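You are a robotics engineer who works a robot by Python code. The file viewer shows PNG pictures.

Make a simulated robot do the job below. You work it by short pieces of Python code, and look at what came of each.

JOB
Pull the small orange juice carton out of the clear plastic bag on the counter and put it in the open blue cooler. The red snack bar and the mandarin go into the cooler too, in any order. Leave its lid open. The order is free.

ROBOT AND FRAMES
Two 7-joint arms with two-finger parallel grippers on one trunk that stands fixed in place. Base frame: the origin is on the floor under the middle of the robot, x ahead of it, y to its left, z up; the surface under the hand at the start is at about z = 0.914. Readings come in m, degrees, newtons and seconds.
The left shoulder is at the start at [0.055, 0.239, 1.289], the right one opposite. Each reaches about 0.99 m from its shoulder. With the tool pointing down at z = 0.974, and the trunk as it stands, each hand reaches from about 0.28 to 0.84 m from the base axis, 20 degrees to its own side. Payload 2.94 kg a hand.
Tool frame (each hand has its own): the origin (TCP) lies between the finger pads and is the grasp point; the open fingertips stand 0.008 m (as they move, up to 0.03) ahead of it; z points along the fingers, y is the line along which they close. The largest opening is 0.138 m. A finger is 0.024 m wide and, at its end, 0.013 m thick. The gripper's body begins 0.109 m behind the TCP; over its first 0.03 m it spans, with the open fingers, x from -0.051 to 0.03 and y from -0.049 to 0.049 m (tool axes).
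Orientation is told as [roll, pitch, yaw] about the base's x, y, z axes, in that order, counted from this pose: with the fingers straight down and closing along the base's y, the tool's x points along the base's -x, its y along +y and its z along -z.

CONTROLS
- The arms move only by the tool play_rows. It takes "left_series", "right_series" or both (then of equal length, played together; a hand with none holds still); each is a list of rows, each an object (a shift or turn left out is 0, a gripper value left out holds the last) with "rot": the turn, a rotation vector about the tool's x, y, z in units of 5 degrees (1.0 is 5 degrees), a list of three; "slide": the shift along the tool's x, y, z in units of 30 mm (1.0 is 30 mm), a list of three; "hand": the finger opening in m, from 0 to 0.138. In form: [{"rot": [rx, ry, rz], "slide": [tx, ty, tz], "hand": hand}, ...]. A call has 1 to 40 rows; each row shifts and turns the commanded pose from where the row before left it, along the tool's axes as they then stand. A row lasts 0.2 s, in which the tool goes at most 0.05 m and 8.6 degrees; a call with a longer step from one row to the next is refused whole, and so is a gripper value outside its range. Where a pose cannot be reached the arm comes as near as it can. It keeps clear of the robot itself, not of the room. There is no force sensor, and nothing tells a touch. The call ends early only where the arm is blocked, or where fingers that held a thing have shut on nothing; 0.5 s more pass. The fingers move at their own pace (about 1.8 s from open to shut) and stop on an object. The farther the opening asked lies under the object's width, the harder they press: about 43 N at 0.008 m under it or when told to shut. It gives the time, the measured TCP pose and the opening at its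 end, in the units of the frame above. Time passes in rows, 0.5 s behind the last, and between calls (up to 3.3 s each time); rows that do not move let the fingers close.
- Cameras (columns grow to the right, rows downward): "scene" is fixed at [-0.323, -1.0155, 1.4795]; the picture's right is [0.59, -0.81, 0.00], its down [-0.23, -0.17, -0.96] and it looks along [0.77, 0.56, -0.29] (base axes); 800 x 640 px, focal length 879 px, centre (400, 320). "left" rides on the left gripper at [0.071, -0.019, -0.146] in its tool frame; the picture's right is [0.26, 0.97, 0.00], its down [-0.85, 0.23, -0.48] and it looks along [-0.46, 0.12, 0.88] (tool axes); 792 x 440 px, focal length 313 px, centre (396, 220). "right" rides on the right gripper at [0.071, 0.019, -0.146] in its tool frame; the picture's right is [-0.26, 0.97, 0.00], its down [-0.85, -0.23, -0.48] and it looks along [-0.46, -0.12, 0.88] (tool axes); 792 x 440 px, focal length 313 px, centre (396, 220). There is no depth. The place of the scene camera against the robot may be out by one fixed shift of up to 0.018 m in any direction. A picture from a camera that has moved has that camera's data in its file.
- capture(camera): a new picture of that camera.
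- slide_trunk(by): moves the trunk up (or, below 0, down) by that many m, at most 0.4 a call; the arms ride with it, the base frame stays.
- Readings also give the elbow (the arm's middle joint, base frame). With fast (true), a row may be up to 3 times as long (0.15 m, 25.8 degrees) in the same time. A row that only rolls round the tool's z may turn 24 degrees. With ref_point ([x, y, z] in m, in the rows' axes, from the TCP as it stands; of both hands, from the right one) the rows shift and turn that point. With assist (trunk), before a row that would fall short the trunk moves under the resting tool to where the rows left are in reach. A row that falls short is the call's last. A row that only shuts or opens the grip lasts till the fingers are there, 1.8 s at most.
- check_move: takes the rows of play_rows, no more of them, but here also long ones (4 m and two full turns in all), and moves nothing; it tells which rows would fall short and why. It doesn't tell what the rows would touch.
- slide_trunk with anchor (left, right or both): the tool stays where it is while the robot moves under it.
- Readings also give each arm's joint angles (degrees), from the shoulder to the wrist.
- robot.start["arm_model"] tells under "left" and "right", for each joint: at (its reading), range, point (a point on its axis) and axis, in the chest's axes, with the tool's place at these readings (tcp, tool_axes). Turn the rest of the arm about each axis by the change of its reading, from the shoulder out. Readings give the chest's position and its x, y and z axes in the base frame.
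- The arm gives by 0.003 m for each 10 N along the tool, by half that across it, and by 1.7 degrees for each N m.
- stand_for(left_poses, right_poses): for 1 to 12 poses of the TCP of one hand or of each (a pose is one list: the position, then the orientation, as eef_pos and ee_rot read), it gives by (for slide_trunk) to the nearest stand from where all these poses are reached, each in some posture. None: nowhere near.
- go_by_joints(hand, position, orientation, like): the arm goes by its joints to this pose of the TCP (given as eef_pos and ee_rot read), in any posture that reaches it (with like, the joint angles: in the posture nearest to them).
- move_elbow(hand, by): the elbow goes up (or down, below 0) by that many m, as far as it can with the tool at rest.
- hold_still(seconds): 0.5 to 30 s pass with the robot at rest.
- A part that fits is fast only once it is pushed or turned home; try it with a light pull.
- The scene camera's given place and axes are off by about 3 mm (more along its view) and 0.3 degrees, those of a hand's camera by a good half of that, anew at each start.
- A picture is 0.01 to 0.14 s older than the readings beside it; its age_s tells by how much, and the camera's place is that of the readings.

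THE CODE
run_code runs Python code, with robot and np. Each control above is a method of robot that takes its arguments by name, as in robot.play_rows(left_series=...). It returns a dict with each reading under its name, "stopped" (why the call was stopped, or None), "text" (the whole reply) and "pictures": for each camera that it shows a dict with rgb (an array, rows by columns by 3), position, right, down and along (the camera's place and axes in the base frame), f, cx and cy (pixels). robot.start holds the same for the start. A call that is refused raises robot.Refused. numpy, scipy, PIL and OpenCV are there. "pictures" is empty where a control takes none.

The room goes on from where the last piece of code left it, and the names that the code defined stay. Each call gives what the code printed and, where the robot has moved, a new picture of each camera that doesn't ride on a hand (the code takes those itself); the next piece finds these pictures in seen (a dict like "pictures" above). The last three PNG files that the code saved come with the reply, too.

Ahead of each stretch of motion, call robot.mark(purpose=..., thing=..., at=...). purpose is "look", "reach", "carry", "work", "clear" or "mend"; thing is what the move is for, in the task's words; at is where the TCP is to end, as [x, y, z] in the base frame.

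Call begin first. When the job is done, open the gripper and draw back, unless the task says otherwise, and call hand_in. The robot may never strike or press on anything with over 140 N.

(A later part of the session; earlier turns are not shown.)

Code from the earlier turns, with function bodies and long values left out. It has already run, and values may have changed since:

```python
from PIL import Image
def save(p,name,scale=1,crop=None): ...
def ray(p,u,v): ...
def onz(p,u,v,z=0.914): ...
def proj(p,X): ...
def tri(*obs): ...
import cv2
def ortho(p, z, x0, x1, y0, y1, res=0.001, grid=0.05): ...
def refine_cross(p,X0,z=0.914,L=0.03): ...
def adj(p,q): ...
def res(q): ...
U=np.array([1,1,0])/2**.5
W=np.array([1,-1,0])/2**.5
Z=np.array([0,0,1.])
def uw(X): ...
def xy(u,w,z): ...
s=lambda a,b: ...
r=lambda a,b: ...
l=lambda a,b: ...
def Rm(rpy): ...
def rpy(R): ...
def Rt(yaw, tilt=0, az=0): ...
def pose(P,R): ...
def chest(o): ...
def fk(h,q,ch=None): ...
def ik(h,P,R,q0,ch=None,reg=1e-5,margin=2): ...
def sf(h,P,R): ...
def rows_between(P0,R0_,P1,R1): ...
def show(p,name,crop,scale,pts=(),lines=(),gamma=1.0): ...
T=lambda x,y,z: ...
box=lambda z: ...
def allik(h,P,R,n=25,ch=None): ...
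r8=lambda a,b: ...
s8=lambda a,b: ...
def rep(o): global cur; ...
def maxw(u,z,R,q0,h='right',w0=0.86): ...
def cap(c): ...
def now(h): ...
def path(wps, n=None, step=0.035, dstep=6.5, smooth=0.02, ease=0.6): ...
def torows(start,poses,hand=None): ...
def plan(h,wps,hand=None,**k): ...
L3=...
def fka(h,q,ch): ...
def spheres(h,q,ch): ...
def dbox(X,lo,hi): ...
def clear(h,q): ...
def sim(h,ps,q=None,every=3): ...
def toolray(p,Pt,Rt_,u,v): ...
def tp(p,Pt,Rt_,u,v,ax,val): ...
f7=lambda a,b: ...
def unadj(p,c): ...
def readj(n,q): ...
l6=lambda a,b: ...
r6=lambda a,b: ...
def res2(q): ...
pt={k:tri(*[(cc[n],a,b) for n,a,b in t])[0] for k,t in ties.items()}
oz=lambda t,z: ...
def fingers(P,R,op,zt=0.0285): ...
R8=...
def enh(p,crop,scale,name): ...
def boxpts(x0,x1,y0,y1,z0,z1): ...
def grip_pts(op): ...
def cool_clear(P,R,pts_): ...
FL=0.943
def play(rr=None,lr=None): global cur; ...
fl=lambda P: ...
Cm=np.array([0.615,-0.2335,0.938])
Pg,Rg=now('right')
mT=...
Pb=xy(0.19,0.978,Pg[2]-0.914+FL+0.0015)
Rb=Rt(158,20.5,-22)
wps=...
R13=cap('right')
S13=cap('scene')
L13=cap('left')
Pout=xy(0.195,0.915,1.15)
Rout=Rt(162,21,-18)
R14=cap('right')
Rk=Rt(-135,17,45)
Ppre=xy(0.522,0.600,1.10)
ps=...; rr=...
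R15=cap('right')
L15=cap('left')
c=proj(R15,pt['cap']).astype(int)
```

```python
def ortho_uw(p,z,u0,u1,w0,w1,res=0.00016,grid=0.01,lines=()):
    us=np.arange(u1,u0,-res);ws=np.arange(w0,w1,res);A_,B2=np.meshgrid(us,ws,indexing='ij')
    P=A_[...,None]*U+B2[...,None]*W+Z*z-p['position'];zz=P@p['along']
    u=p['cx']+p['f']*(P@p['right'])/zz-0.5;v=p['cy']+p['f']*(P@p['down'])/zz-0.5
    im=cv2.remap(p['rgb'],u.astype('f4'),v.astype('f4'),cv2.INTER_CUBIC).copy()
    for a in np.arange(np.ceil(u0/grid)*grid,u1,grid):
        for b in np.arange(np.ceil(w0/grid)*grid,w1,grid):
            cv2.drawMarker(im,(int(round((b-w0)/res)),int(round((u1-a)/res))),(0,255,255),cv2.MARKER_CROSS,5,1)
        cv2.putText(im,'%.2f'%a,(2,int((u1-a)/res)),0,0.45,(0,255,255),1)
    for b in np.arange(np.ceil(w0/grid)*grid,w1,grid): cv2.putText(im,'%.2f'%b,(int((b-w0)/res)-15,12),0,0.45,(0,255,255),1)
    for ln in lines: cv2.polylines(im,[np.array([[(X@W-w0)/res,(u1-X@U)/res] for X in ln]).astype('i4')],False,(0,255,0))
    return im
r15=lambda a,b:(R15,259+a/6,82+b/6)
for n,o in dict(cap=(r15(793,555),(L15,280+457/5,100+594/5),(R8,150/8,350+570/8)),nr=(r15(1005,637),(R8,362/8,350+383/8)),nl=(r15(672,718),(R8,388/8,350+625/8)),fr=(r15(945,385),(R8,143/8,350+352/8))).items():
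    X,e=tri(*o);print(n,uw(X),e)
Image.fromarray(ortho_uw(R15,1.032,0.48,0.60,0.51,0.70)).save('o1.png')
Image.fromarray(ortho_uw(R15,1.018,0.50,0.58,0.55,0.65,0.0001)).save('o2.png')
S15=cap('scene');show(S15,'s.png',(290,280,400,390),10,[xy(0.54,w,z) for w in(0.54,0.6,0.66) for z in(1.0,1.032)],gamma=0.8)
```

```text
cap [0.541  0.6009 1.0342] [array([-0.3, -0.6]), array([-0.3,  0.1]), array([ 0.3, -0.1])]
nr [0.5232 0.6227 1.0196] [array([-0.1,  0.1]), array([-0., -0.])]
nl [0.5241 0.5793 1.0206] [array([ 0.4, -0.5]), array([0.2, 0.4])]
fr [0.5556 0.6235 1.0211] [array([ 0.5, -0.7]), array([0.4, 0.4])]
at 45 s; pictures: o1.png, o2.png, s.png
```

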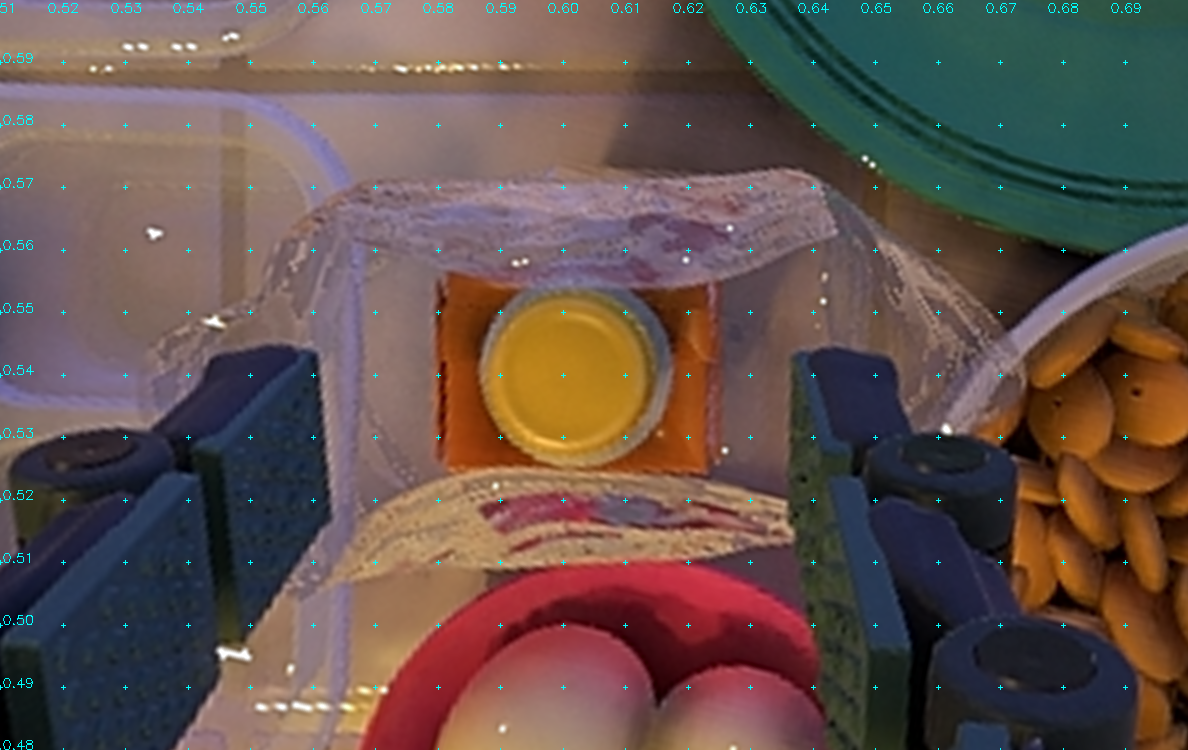

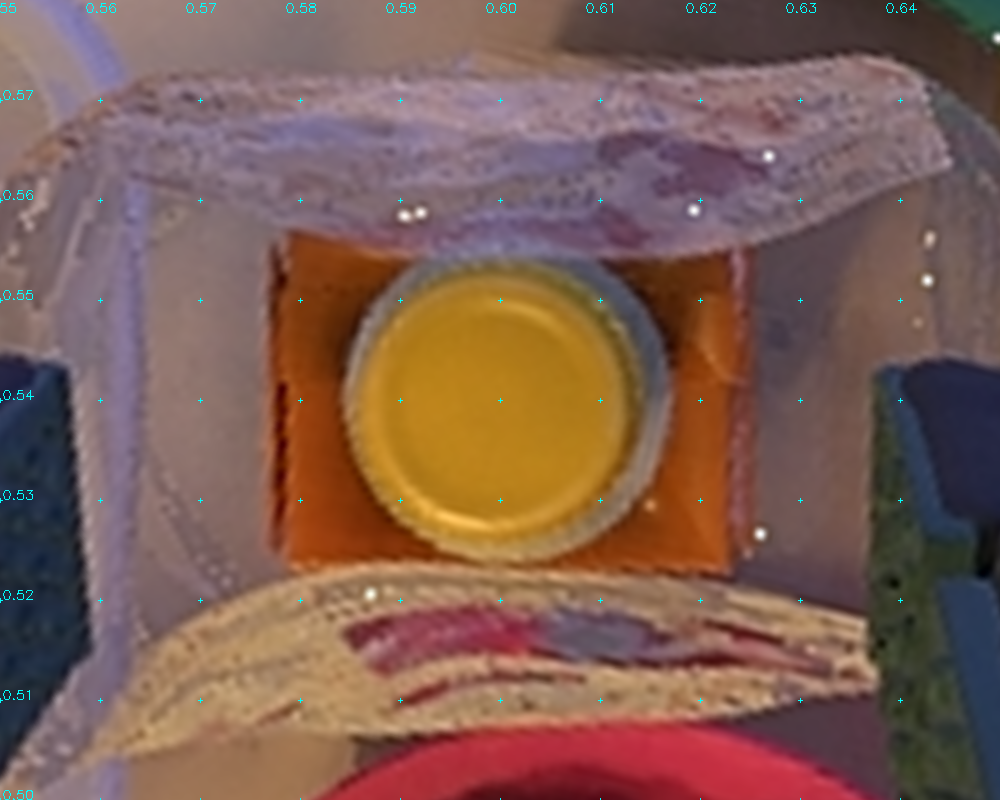

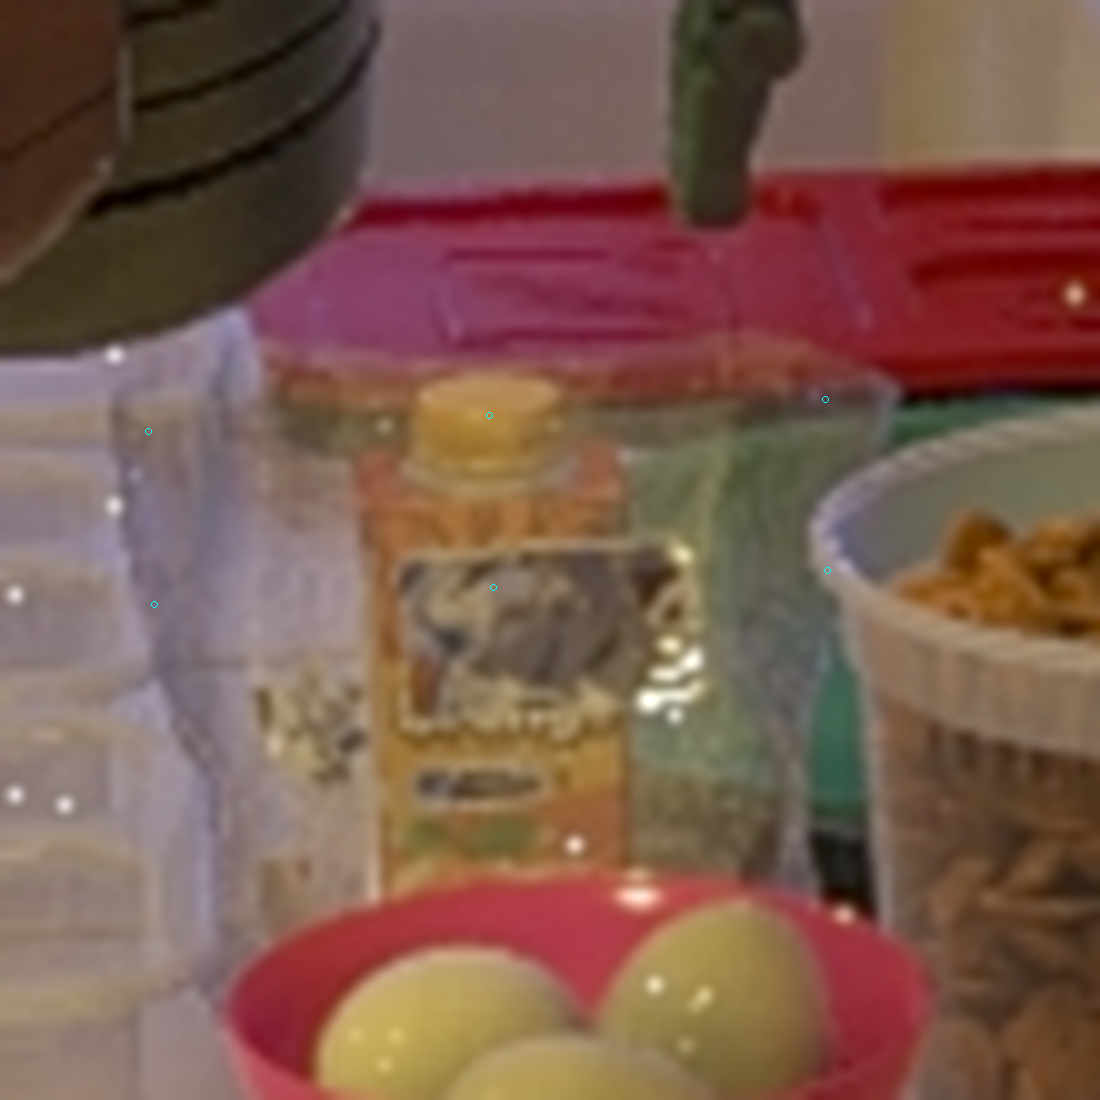

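```python
Rk=Rt(-135,15,45);tip=xy(0.5465,0.6012,0.994);Pk=tip-0.0275*Rk[:,2];print(uw(Pk))
ent=xy(0.538,0.6012,1.04)-0.0275*Rk[:,2]
rr,ps=plan('right',[(ent,Rk),(Pk,Rk)],n=8,smooth=0.005);sim('right',ps,every=4)
play(rr)
R16=cap('right');L16=cap('left');S16=cap('scene')
show(R16,'r.png',(250,90,540,320),5,[pt['cap']],gamma=0.8);show(L16,'l.png',(290,100,460,290),6,gamma=0.8);show(S16,'s.png',(290,280,400,390),9,gamma=0.8)
```

```text
[0.5394 0.6012 1.0206]
0 [0.5251 0.6021 1.0937] [104.  31. -57.  31. -94.  93. -21.] 0.0 [0.1347 0.5089 1.2301] 0.224
4 [0.5344 0.6012 1.0473] [102.  28. -58.  29. -94.  90. -22.] 0.0 [0.146  0.5039 1.209 ] 0.246
7 [0.5394 0.6012 1.0206] [100.  27. -58.  30. -95.  88. -22.] 0.0 [0.1475 0.5052 1.1946] 0.255
min clear {'cab': 0.224, 'wall': 0.382, 'toast': 0.334, 'counter': 0.186, 'cool': 0.217} err 0.0
t 46.9 stopped None
right [0.5421 0.601  1.0232] [0.0, 15.2, -134.7] 0.0603 [100.7, 26.6, -58.8, 28.5, -94.4, 88.3, -22.4] [0.1505 0.5014 1.1981] [0.0448, 0.0014, 1.1308]
at 47 s; pictures: scene, r.png, l.png, s.png
```

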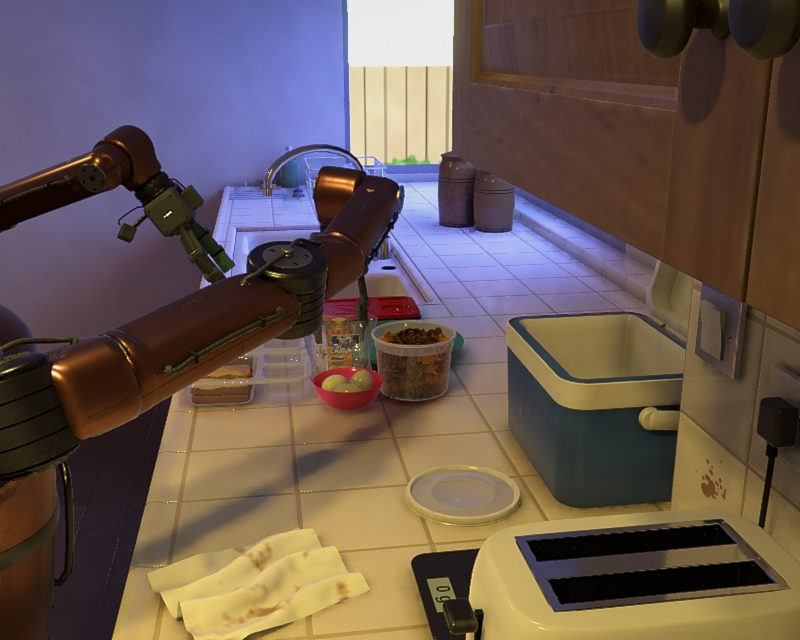

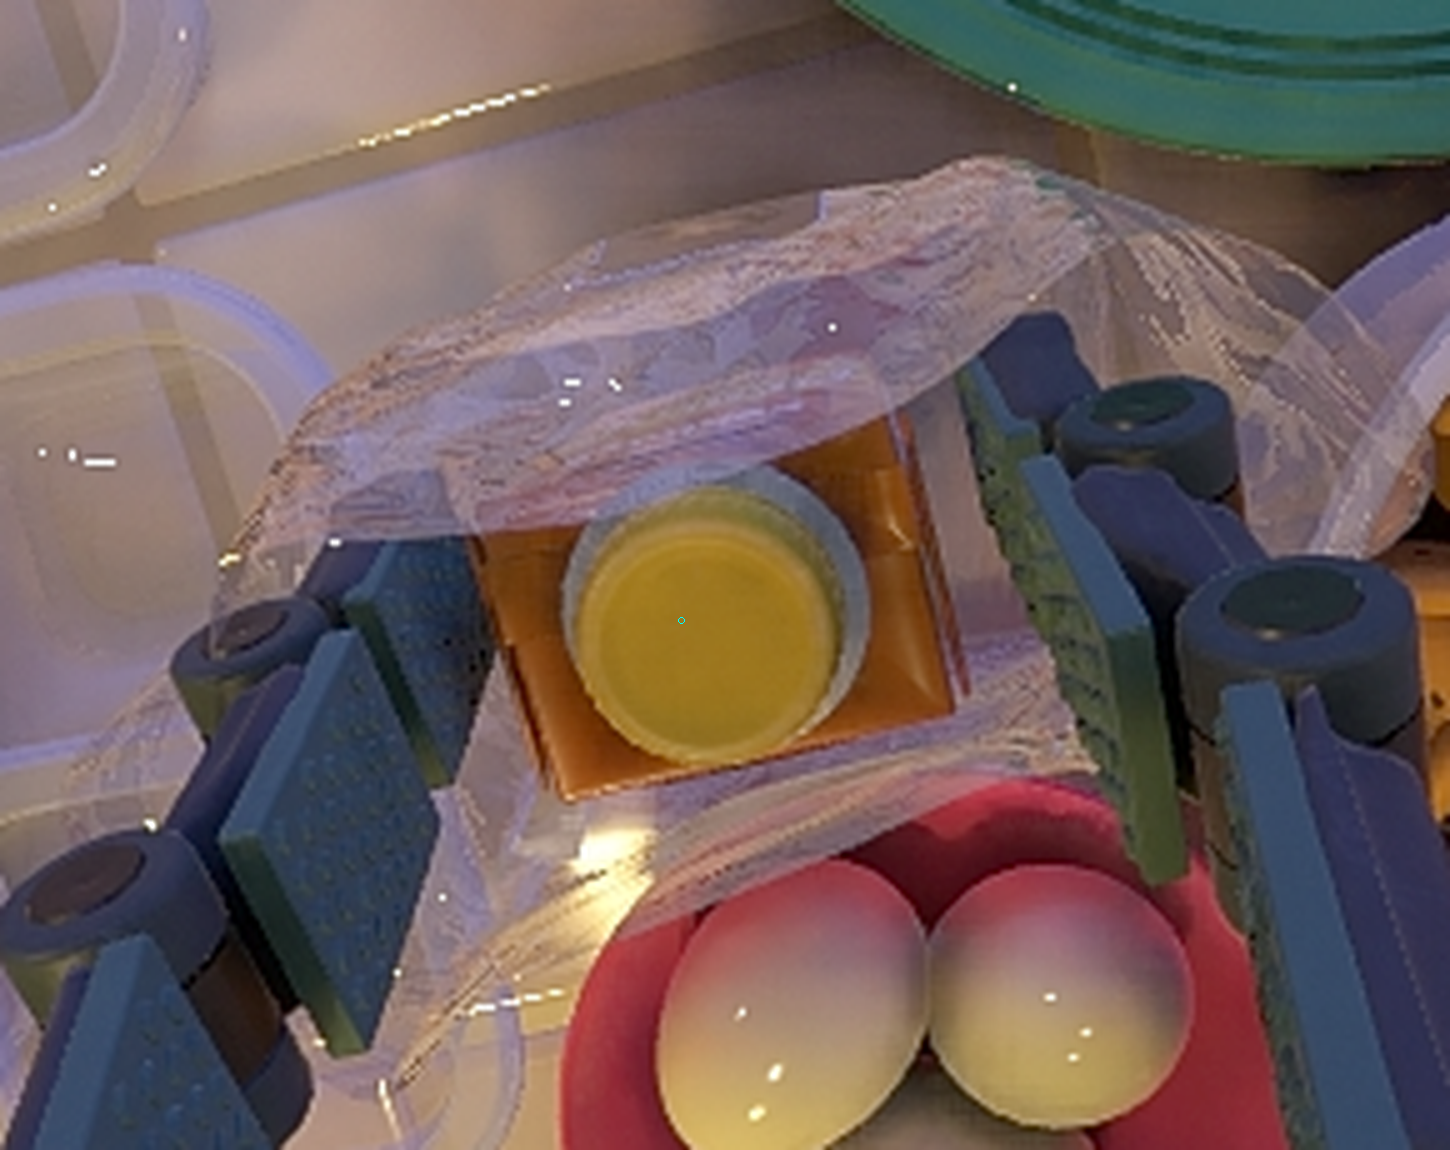

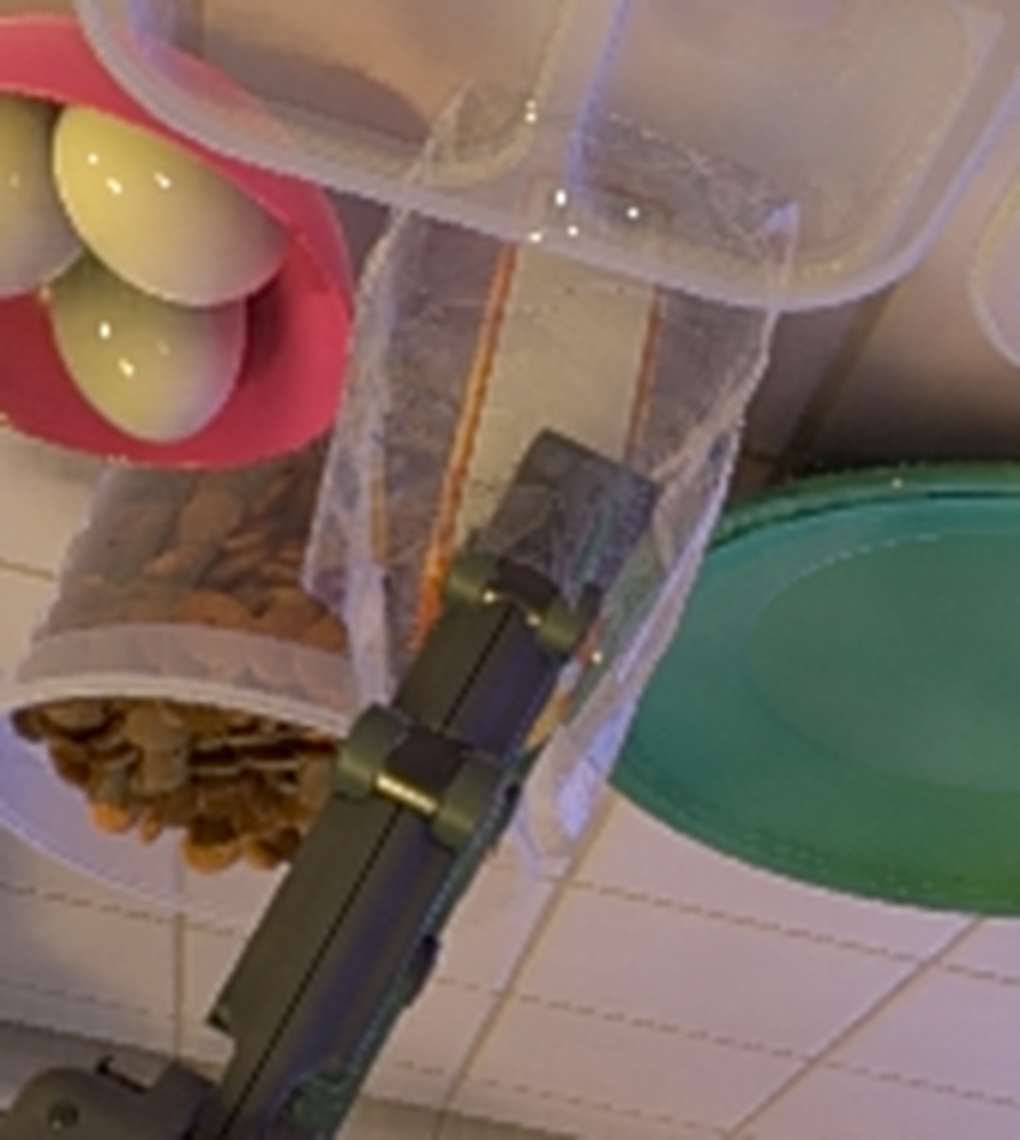

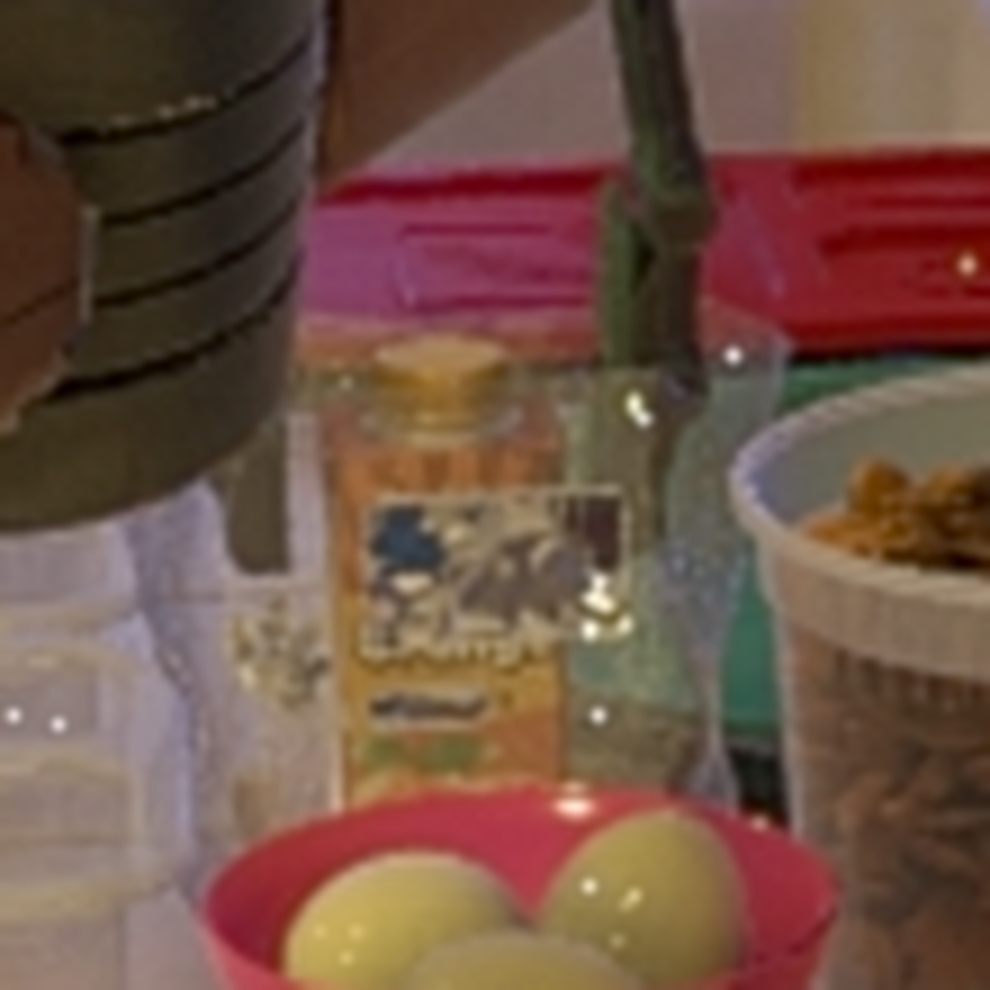

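```python
P,R=now('right')
rr=torows((P,R),[(P-0.003*U-0.002*Z,R)],0.054)
play(rr+[{'hand':0.041}])
R17=cap('right');L17=cap('left')
show(R17,'r.png',(250,90,540,320),5,gamma=0.8);show(L17,'l.png',(290,100,460,290),6,gamma=0.8)
```

```text
t 48.2 stopped None
right [0.5391 0.5992 1.0211] [0.1, 15.1, -134.8] 0.046 [100.1, 27.5, -58.8, 30.6, -94.4, 88.3, -21.4] [0.1446 0.5059 1.1911] [0.0448, 0.0014, 1.1308]
at 48 s; pictures: scene, r.png, l.png
```

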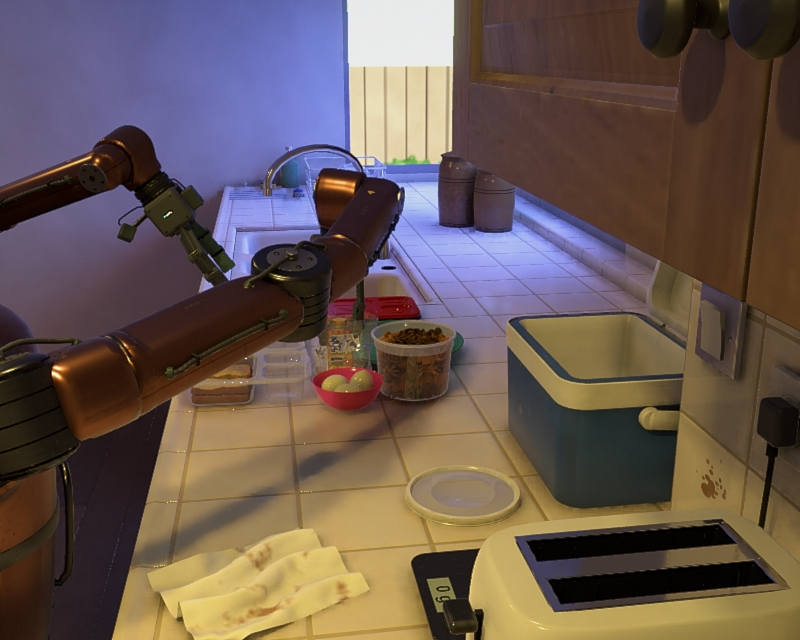

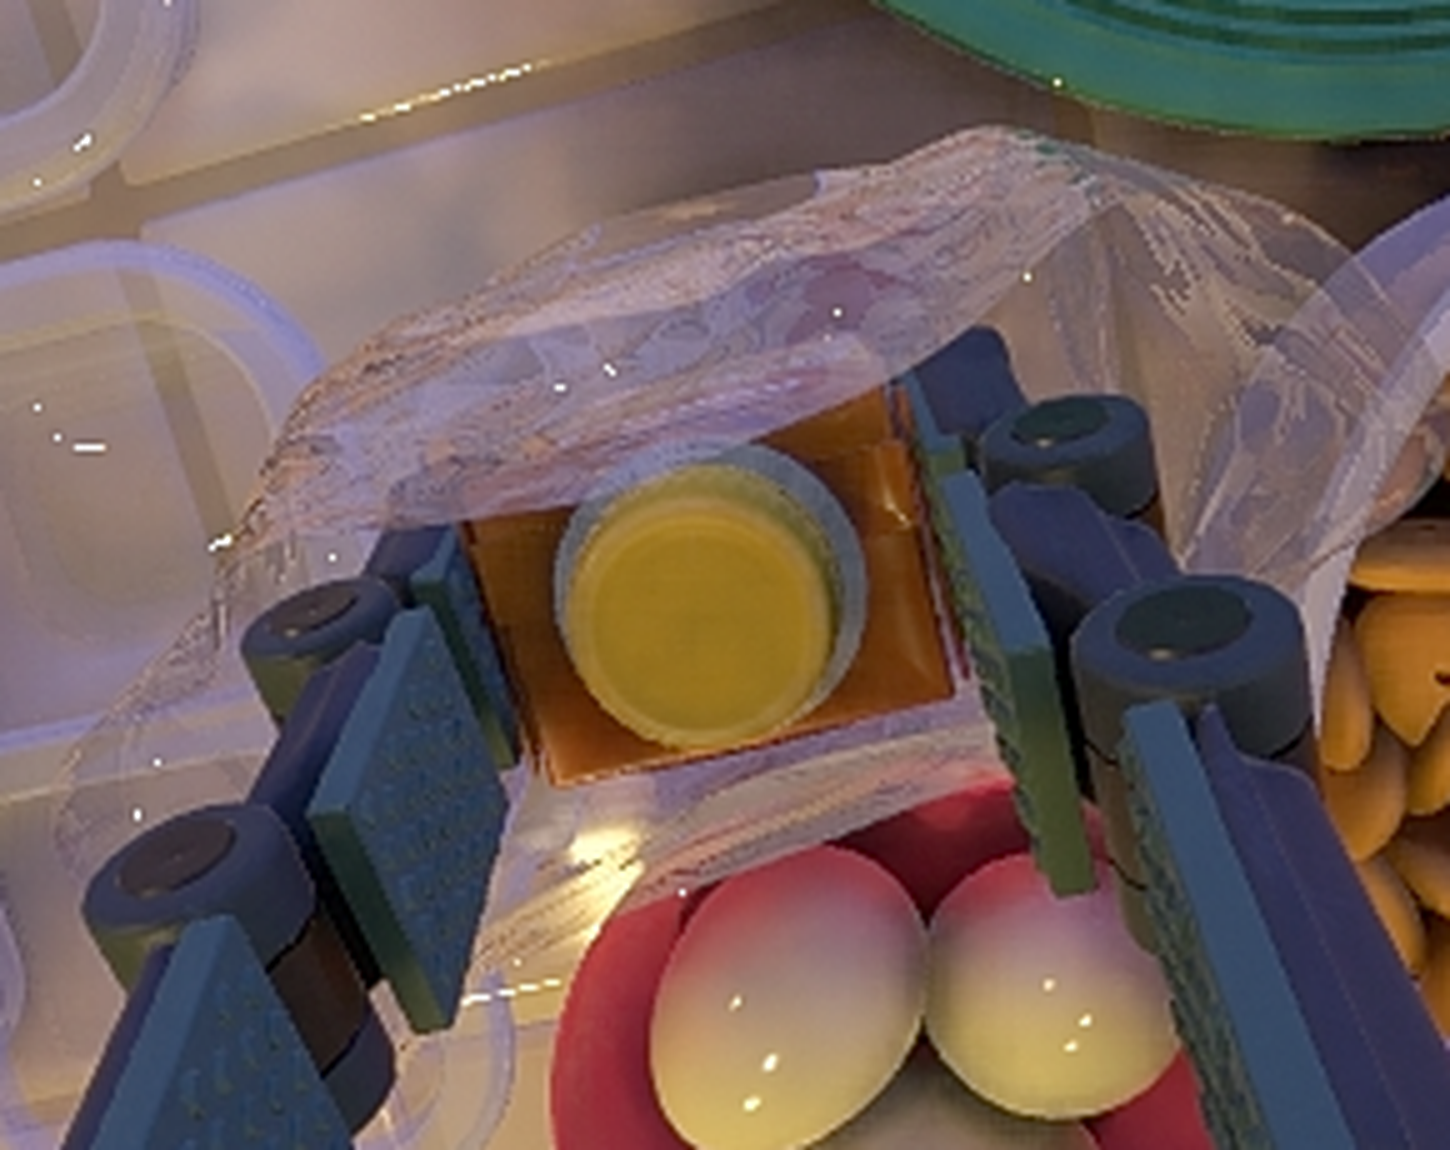

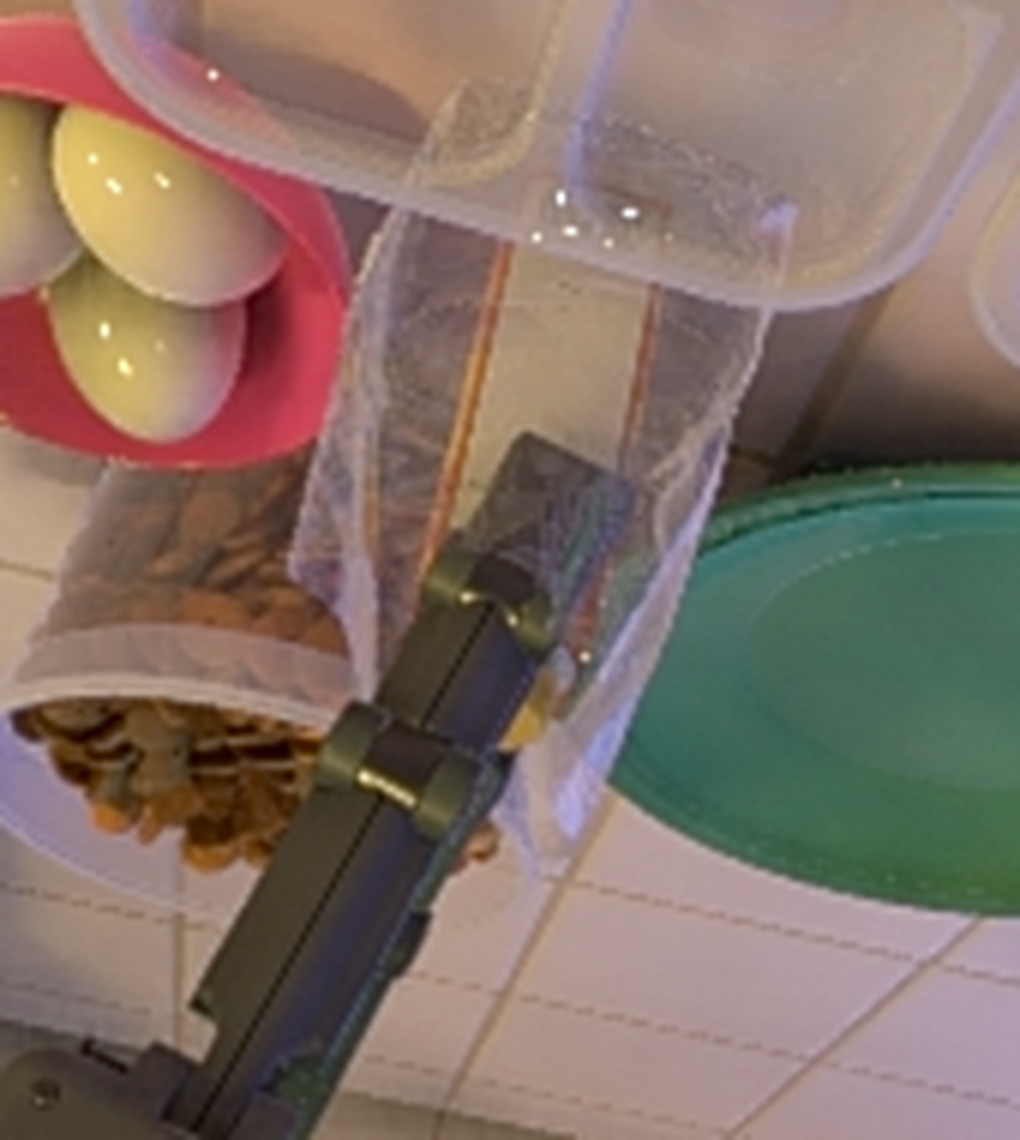

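```python
Pg,Rg=now('right')
kT=[Rg.T@(xy(0.538+a,0.6+b,z)-Pg) for a in(.017,-.017) for b in(.023,-.023) for z in(0.915,0.95,0.985,1.02)]
robot.mark(purpose='work',thing='orange juice carton, out of the clear plastic bag',at=fl(xy(0.52,0.6,1.17)))
rr,ps=plan('right',[(Pg-0.004*U+0.012*Z,Rg),(Pg-0.005*U+0.038*Z,Rg)],n=5,smooth=0.004)
play(rr)
R18=cap('right');L18=cap('left');S18=cap('scene')
show(R18,'r.png',(250,90,540,320),5,gamma=0.8);show(L18,'l.png',(290,100,460,290),6,gamma=0.8);show(S18,'s.png',(290,280,400,390),9,gamma=0.8)
```

```text
t 49.6 stopped None
right [0.5337 0.6004 1.0576] [0.0, 15.1, -134.6] 0.046 [103.3, 27.7, -58.6, 28.4, -93.7, 91.1, -22.4] [0.1467 0.5023 1.2161] [0.0449, 0.0013, 1.1308]
at 50 s; pictures: scene, r.png, l.png, s.png
```

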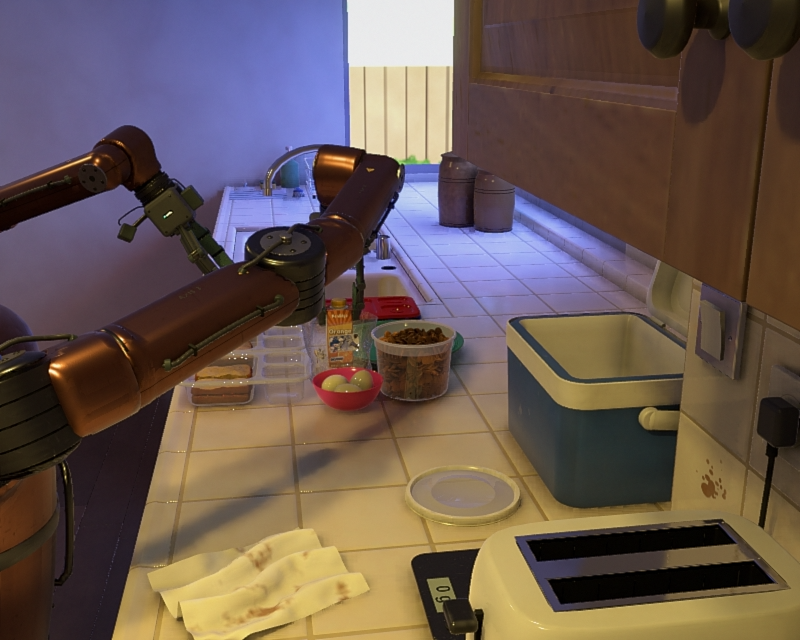

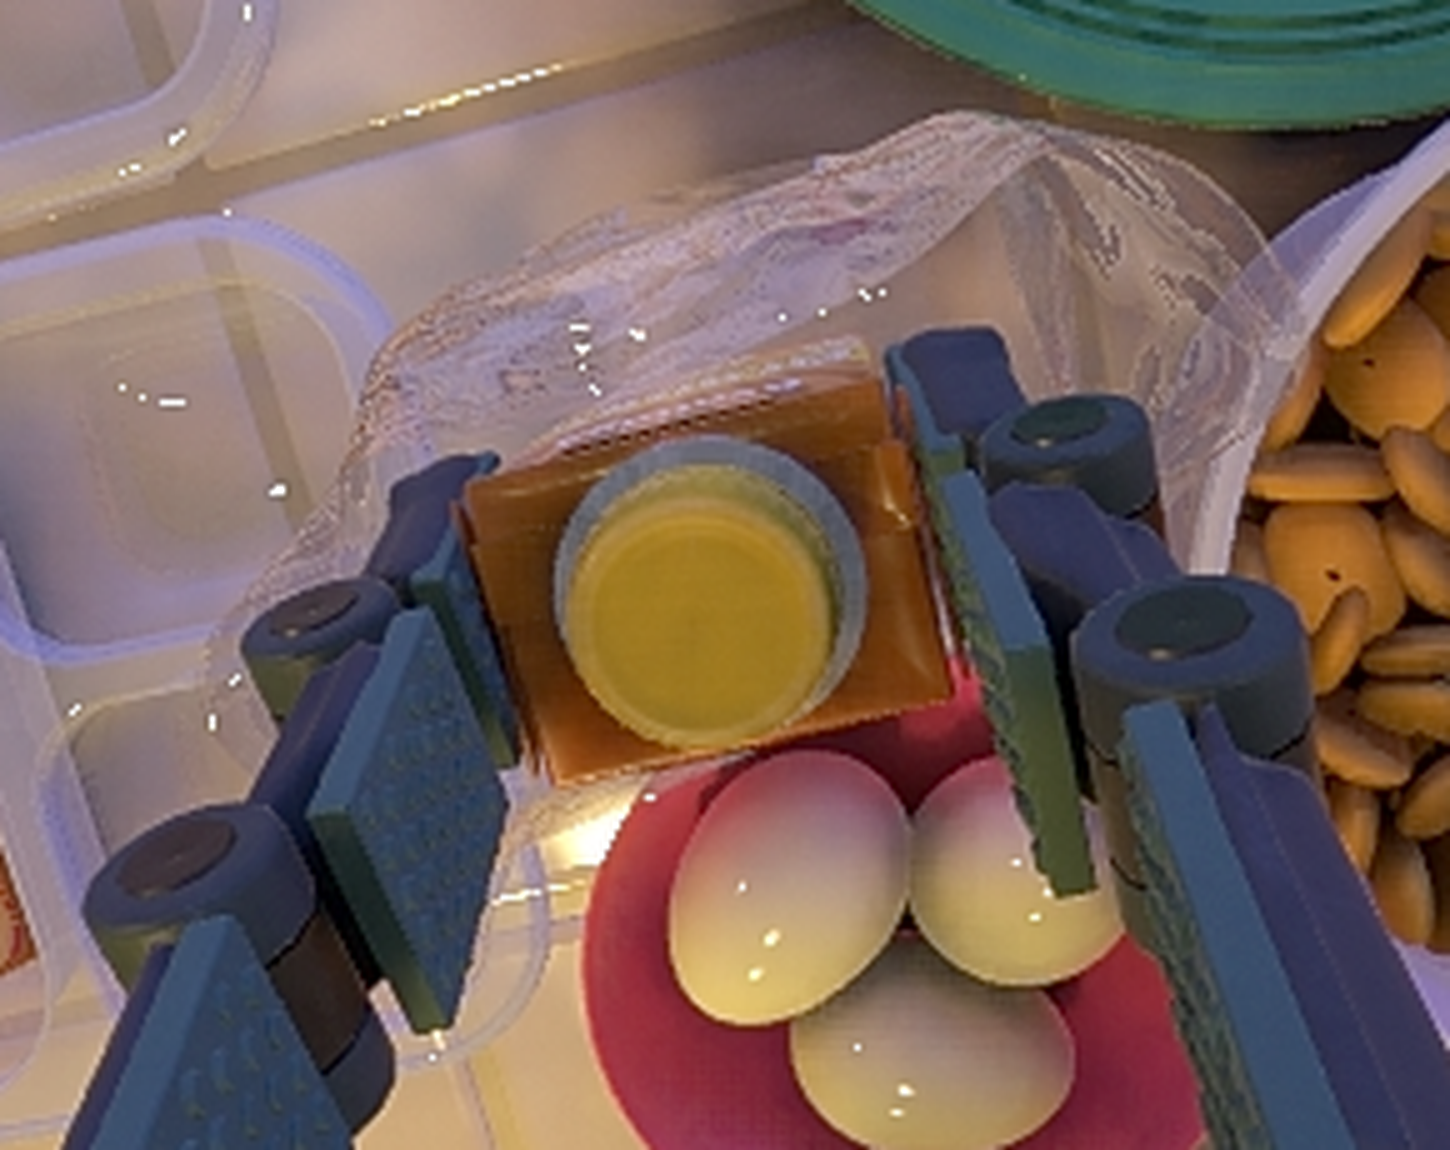

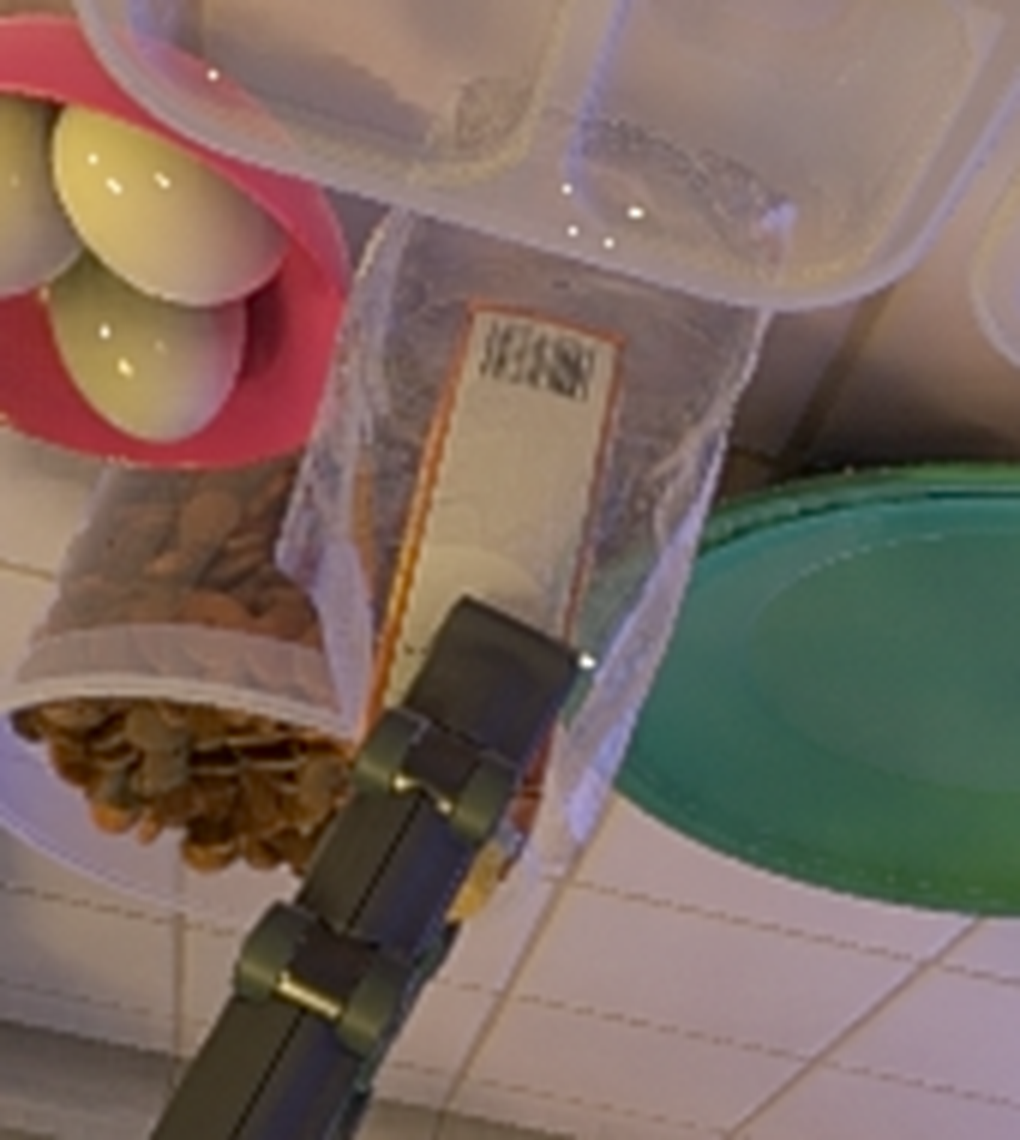

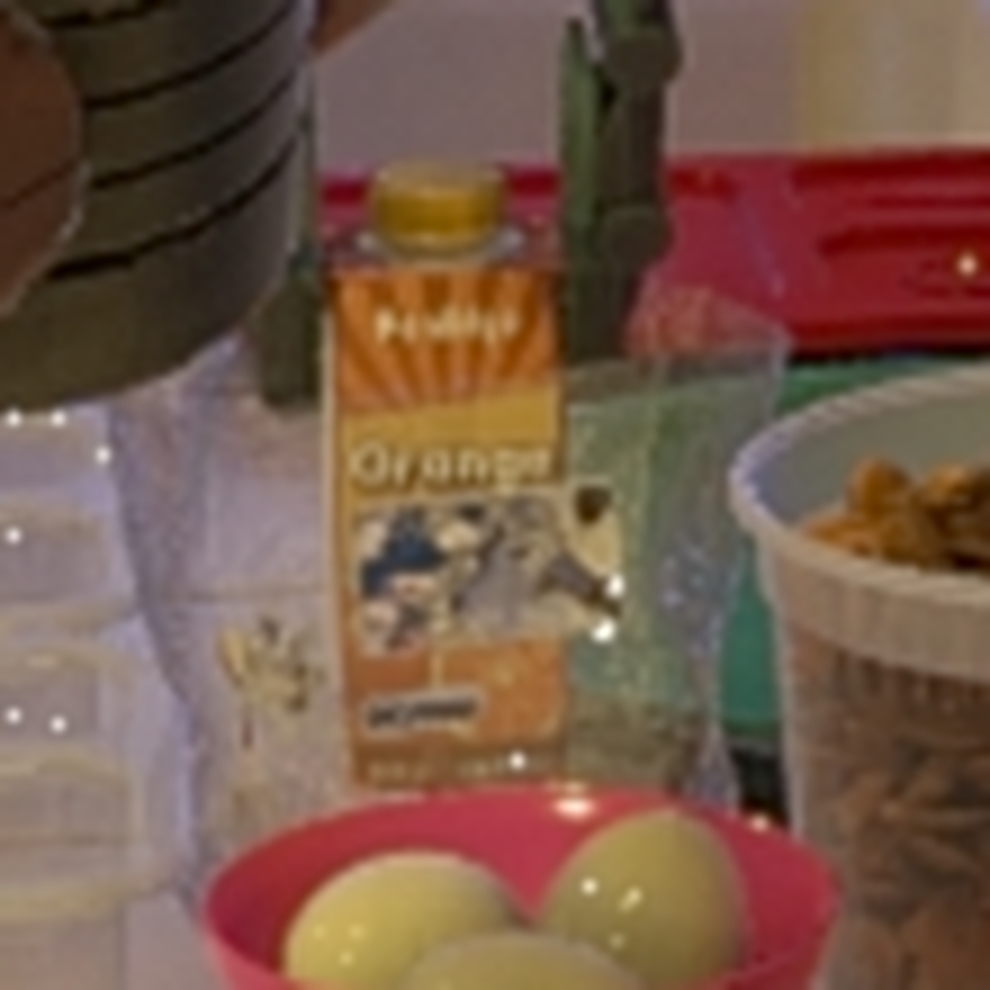

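```python
rr,ps=plan('right',[(xy(0.534,0.6,1.11),Rt(-135,15.5,45)),(xy(0.526,0.6,1.17),Rt(-135,19,45))],n=8);sim('right',ps,every=4)
play(rr)
R19=cap('right');L19=cap('left');S19=cap('scene')
show(R19,'r.png',(250,90,540,320),4,gamma=0.8);show(L19,'l.png',(270,100,460,370),4,gamma=0.8);show(S19,'s.png',(280,240,420,400),6,gamma=0.8)
Pb=xy(0.215,0.907,Pg[2]-0.915+FL+0.001);Rb=Rt(135,15.1,-45)
wps=[(xy(0.40,0.73,1.225),Rt(195,23,15)),(xy(0.22,0.885,1.24),Rt(140,24,-40)),(xy(0.215,0.898,1.13),Rt(135,18,-45)),(Pb,Rb)]
rr,ps=plan('right',wps,step=0.03,dstep=6,smooth=0.015,ease=0.75);sim('right',ps,every=3);print(len(rr))
for P,R in ps[10:]:
    B=np.array([uw(P+R@b) for b in kT]);print(uw(P),B[:,2].min().round(3),B[:,1].min().round(3),B[:,1].max().round(3),cool_clear(P,R,grip_pts(0.06))[0],cool_clear(P,R,kT)[0])
print(robot.check_move(right_series=rr)['text'])
```

```text
0 [0.5337 0.6003 1.0647] [104.  28. -58.  28. -94.  91. -23.] 0.0 [0.1474 0.5005 1.2194] 0.242
4 [0.5309 0.6    1.1317] [110.  27. -58.  22. -93.  95. -25.] 0.0 [0.1523 0.4833 1.2574] 0.234
7 [0.526 0.6   1.17 ] [112.  28. -57.  21. -92.  96. -26.] 0.0 [0.1463 0.4814 1.2756] 0.222
min clear {'cab': 0.222, 'wall': 0.394, 'toast': 0.34, 'counter': 0.194, 'cool': 0.241} err 0.0
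t 51.9 stopped None
right [0.5257 0.6017 1.1729] [-0.1, 18.8, -135.0] 0.046 [113.4, 27.1, -57.6, 17.6, -91.9, 96.2, -27.4] [0.1496 0.4713 1.2801] [0.045, 0.0013, 1.1308]
0 [0.5207 0.6068 1.175 ] [113.  29. -57.  21. -92.  96. -25.] 0.0 [0.1436 0.4826 1.2789] 0.218
3 [0.4666 0.6621 1.1974] [111.  39. -58.  32. -93.  96. -12.] 0.0 [0.0893 0.5251 1.2827] 0.154
6 [0.4065 0.7232 1.2218] [111.  47. -58.  36. -95.  96.  -2.] 0.0 [0.0429 0.5471 1.2923] 0.105
9 [0.3477 0.7751 1.2294] [111.  53. -61.  38. -99.  97.  10.] 0.0 [0.0086 0.5585 1.2984] 0.073
12 [0.2891 0.8255 1.2342] [ 112.   56.  -63.   35. -104.   98.   20.] 0.0 [-0.0096  0.5608  1.3062] 0.057
15 [0.2312 0.8755 1.238 ] [ 115.   55.  -67.   25. -109.   99.   27.] 0.0 [-0.005   0.5543  1.3169] 0.058
18 [0.2167 0.8936 1.1671] [ 108.   56.  -67.   25. -108.   97.   33.] 0.0 [-0.009   0.5702  1.2833] 0.07
21 [0.215  0.9038 1.0783] [ 100.   56.  -65.   27. -105.   94.   35.] 0.0 [-0.0135  0.5855  1.2384] 0.101
23 [0.215  0.907  1.0501] [  97.   56.  -65.   26. -105.   92.   35.] 0.0 [-0.0131  0.5886  1.2242] 0.113
min clear {'cab': 0.055, 'wall': 0.164, 'toast': 0.19, 'counter': 0.195, 'cool': 0.148} err 0.0
24
[0.3281 0.7919 1.231 ] 1.123 0.764 0.831 [0.262 0.103 0.103 0.234] [0.263 0.027 0.027 0.213]
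[0.3086 0.8087 1.2326] 1.125 0.782 0.848 [0.245 0.105 0.105 0.222] [0.243 0.029 0.029 0.197]
[0.2891 0.8255 1.2342] 1.127 0.8 0.864 [0.229 0.106 0.106 0.211] [0.223 0.031 0.031 0.181]
[0.2696 0.8423 1.2359] 1.128 0.818 0.88 [0.212 0.108 0.108 0.201] [0.203 0.035 0.032 0.166]
[0.25   0.8591 1.2375] 1.13 0.837 0.896 [0.195 0.11  0.11  0.192] [0.184 0.046 0.034 0.151]
[0.2312 0.8755 1.238 ] 1.13 0.855 0.91 [0.179 0.114 0.111 0.182] [0.165 0.061 0.037 0.137]
[0.2203 0.886  1.2248] 1.117 0.867 0.918 [0.163 0.105 0.1   0.168] [0.152 0.064 0.033 0.126]
[0.218  0.8901 1.1967] 1.089 0.871 0.919 [0.145 0.081 0.075 0.149] [0.148 0.062 0.027 0.123]
[0.2167 0.8936 1.1671] 1.06 0.875 0.919 [0.133 0.059 0.052 0.134] [0.145 0.062 0.025 0.121]
[0.2155 0.8971 1.1375] 1.031 0.879 0.919 [0.12  0.046 0.039 0.124] [0.143 0.063 0.025 0.119]
[0.215  0.9005 1.1079] 1.001 0.882 0.92 [0.114 0.035 0.027 0.12 ] [0.141 0.062 0.025 0.117]
[0.215  0.9038 1.0783] 0.972 0.886 0.922 [0.112 0.032 0.022 0.116] [0.139 0.06  0.025 0.114]
[0.215  0.9062 1.0575] 0.951 0.888 0.923 [0.111 0.031 0.019 0.112] [0.138 0.059 0.025 0.112]
[0.215  0.907  1.0501] 0.944 0.889 0.923 [0.111 0.031 0.018 0.111] [0.138 0.059 0.025 0.111]
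every row is in reach
at 52 s; pictures: scene, r.png, l.png, s.png
```

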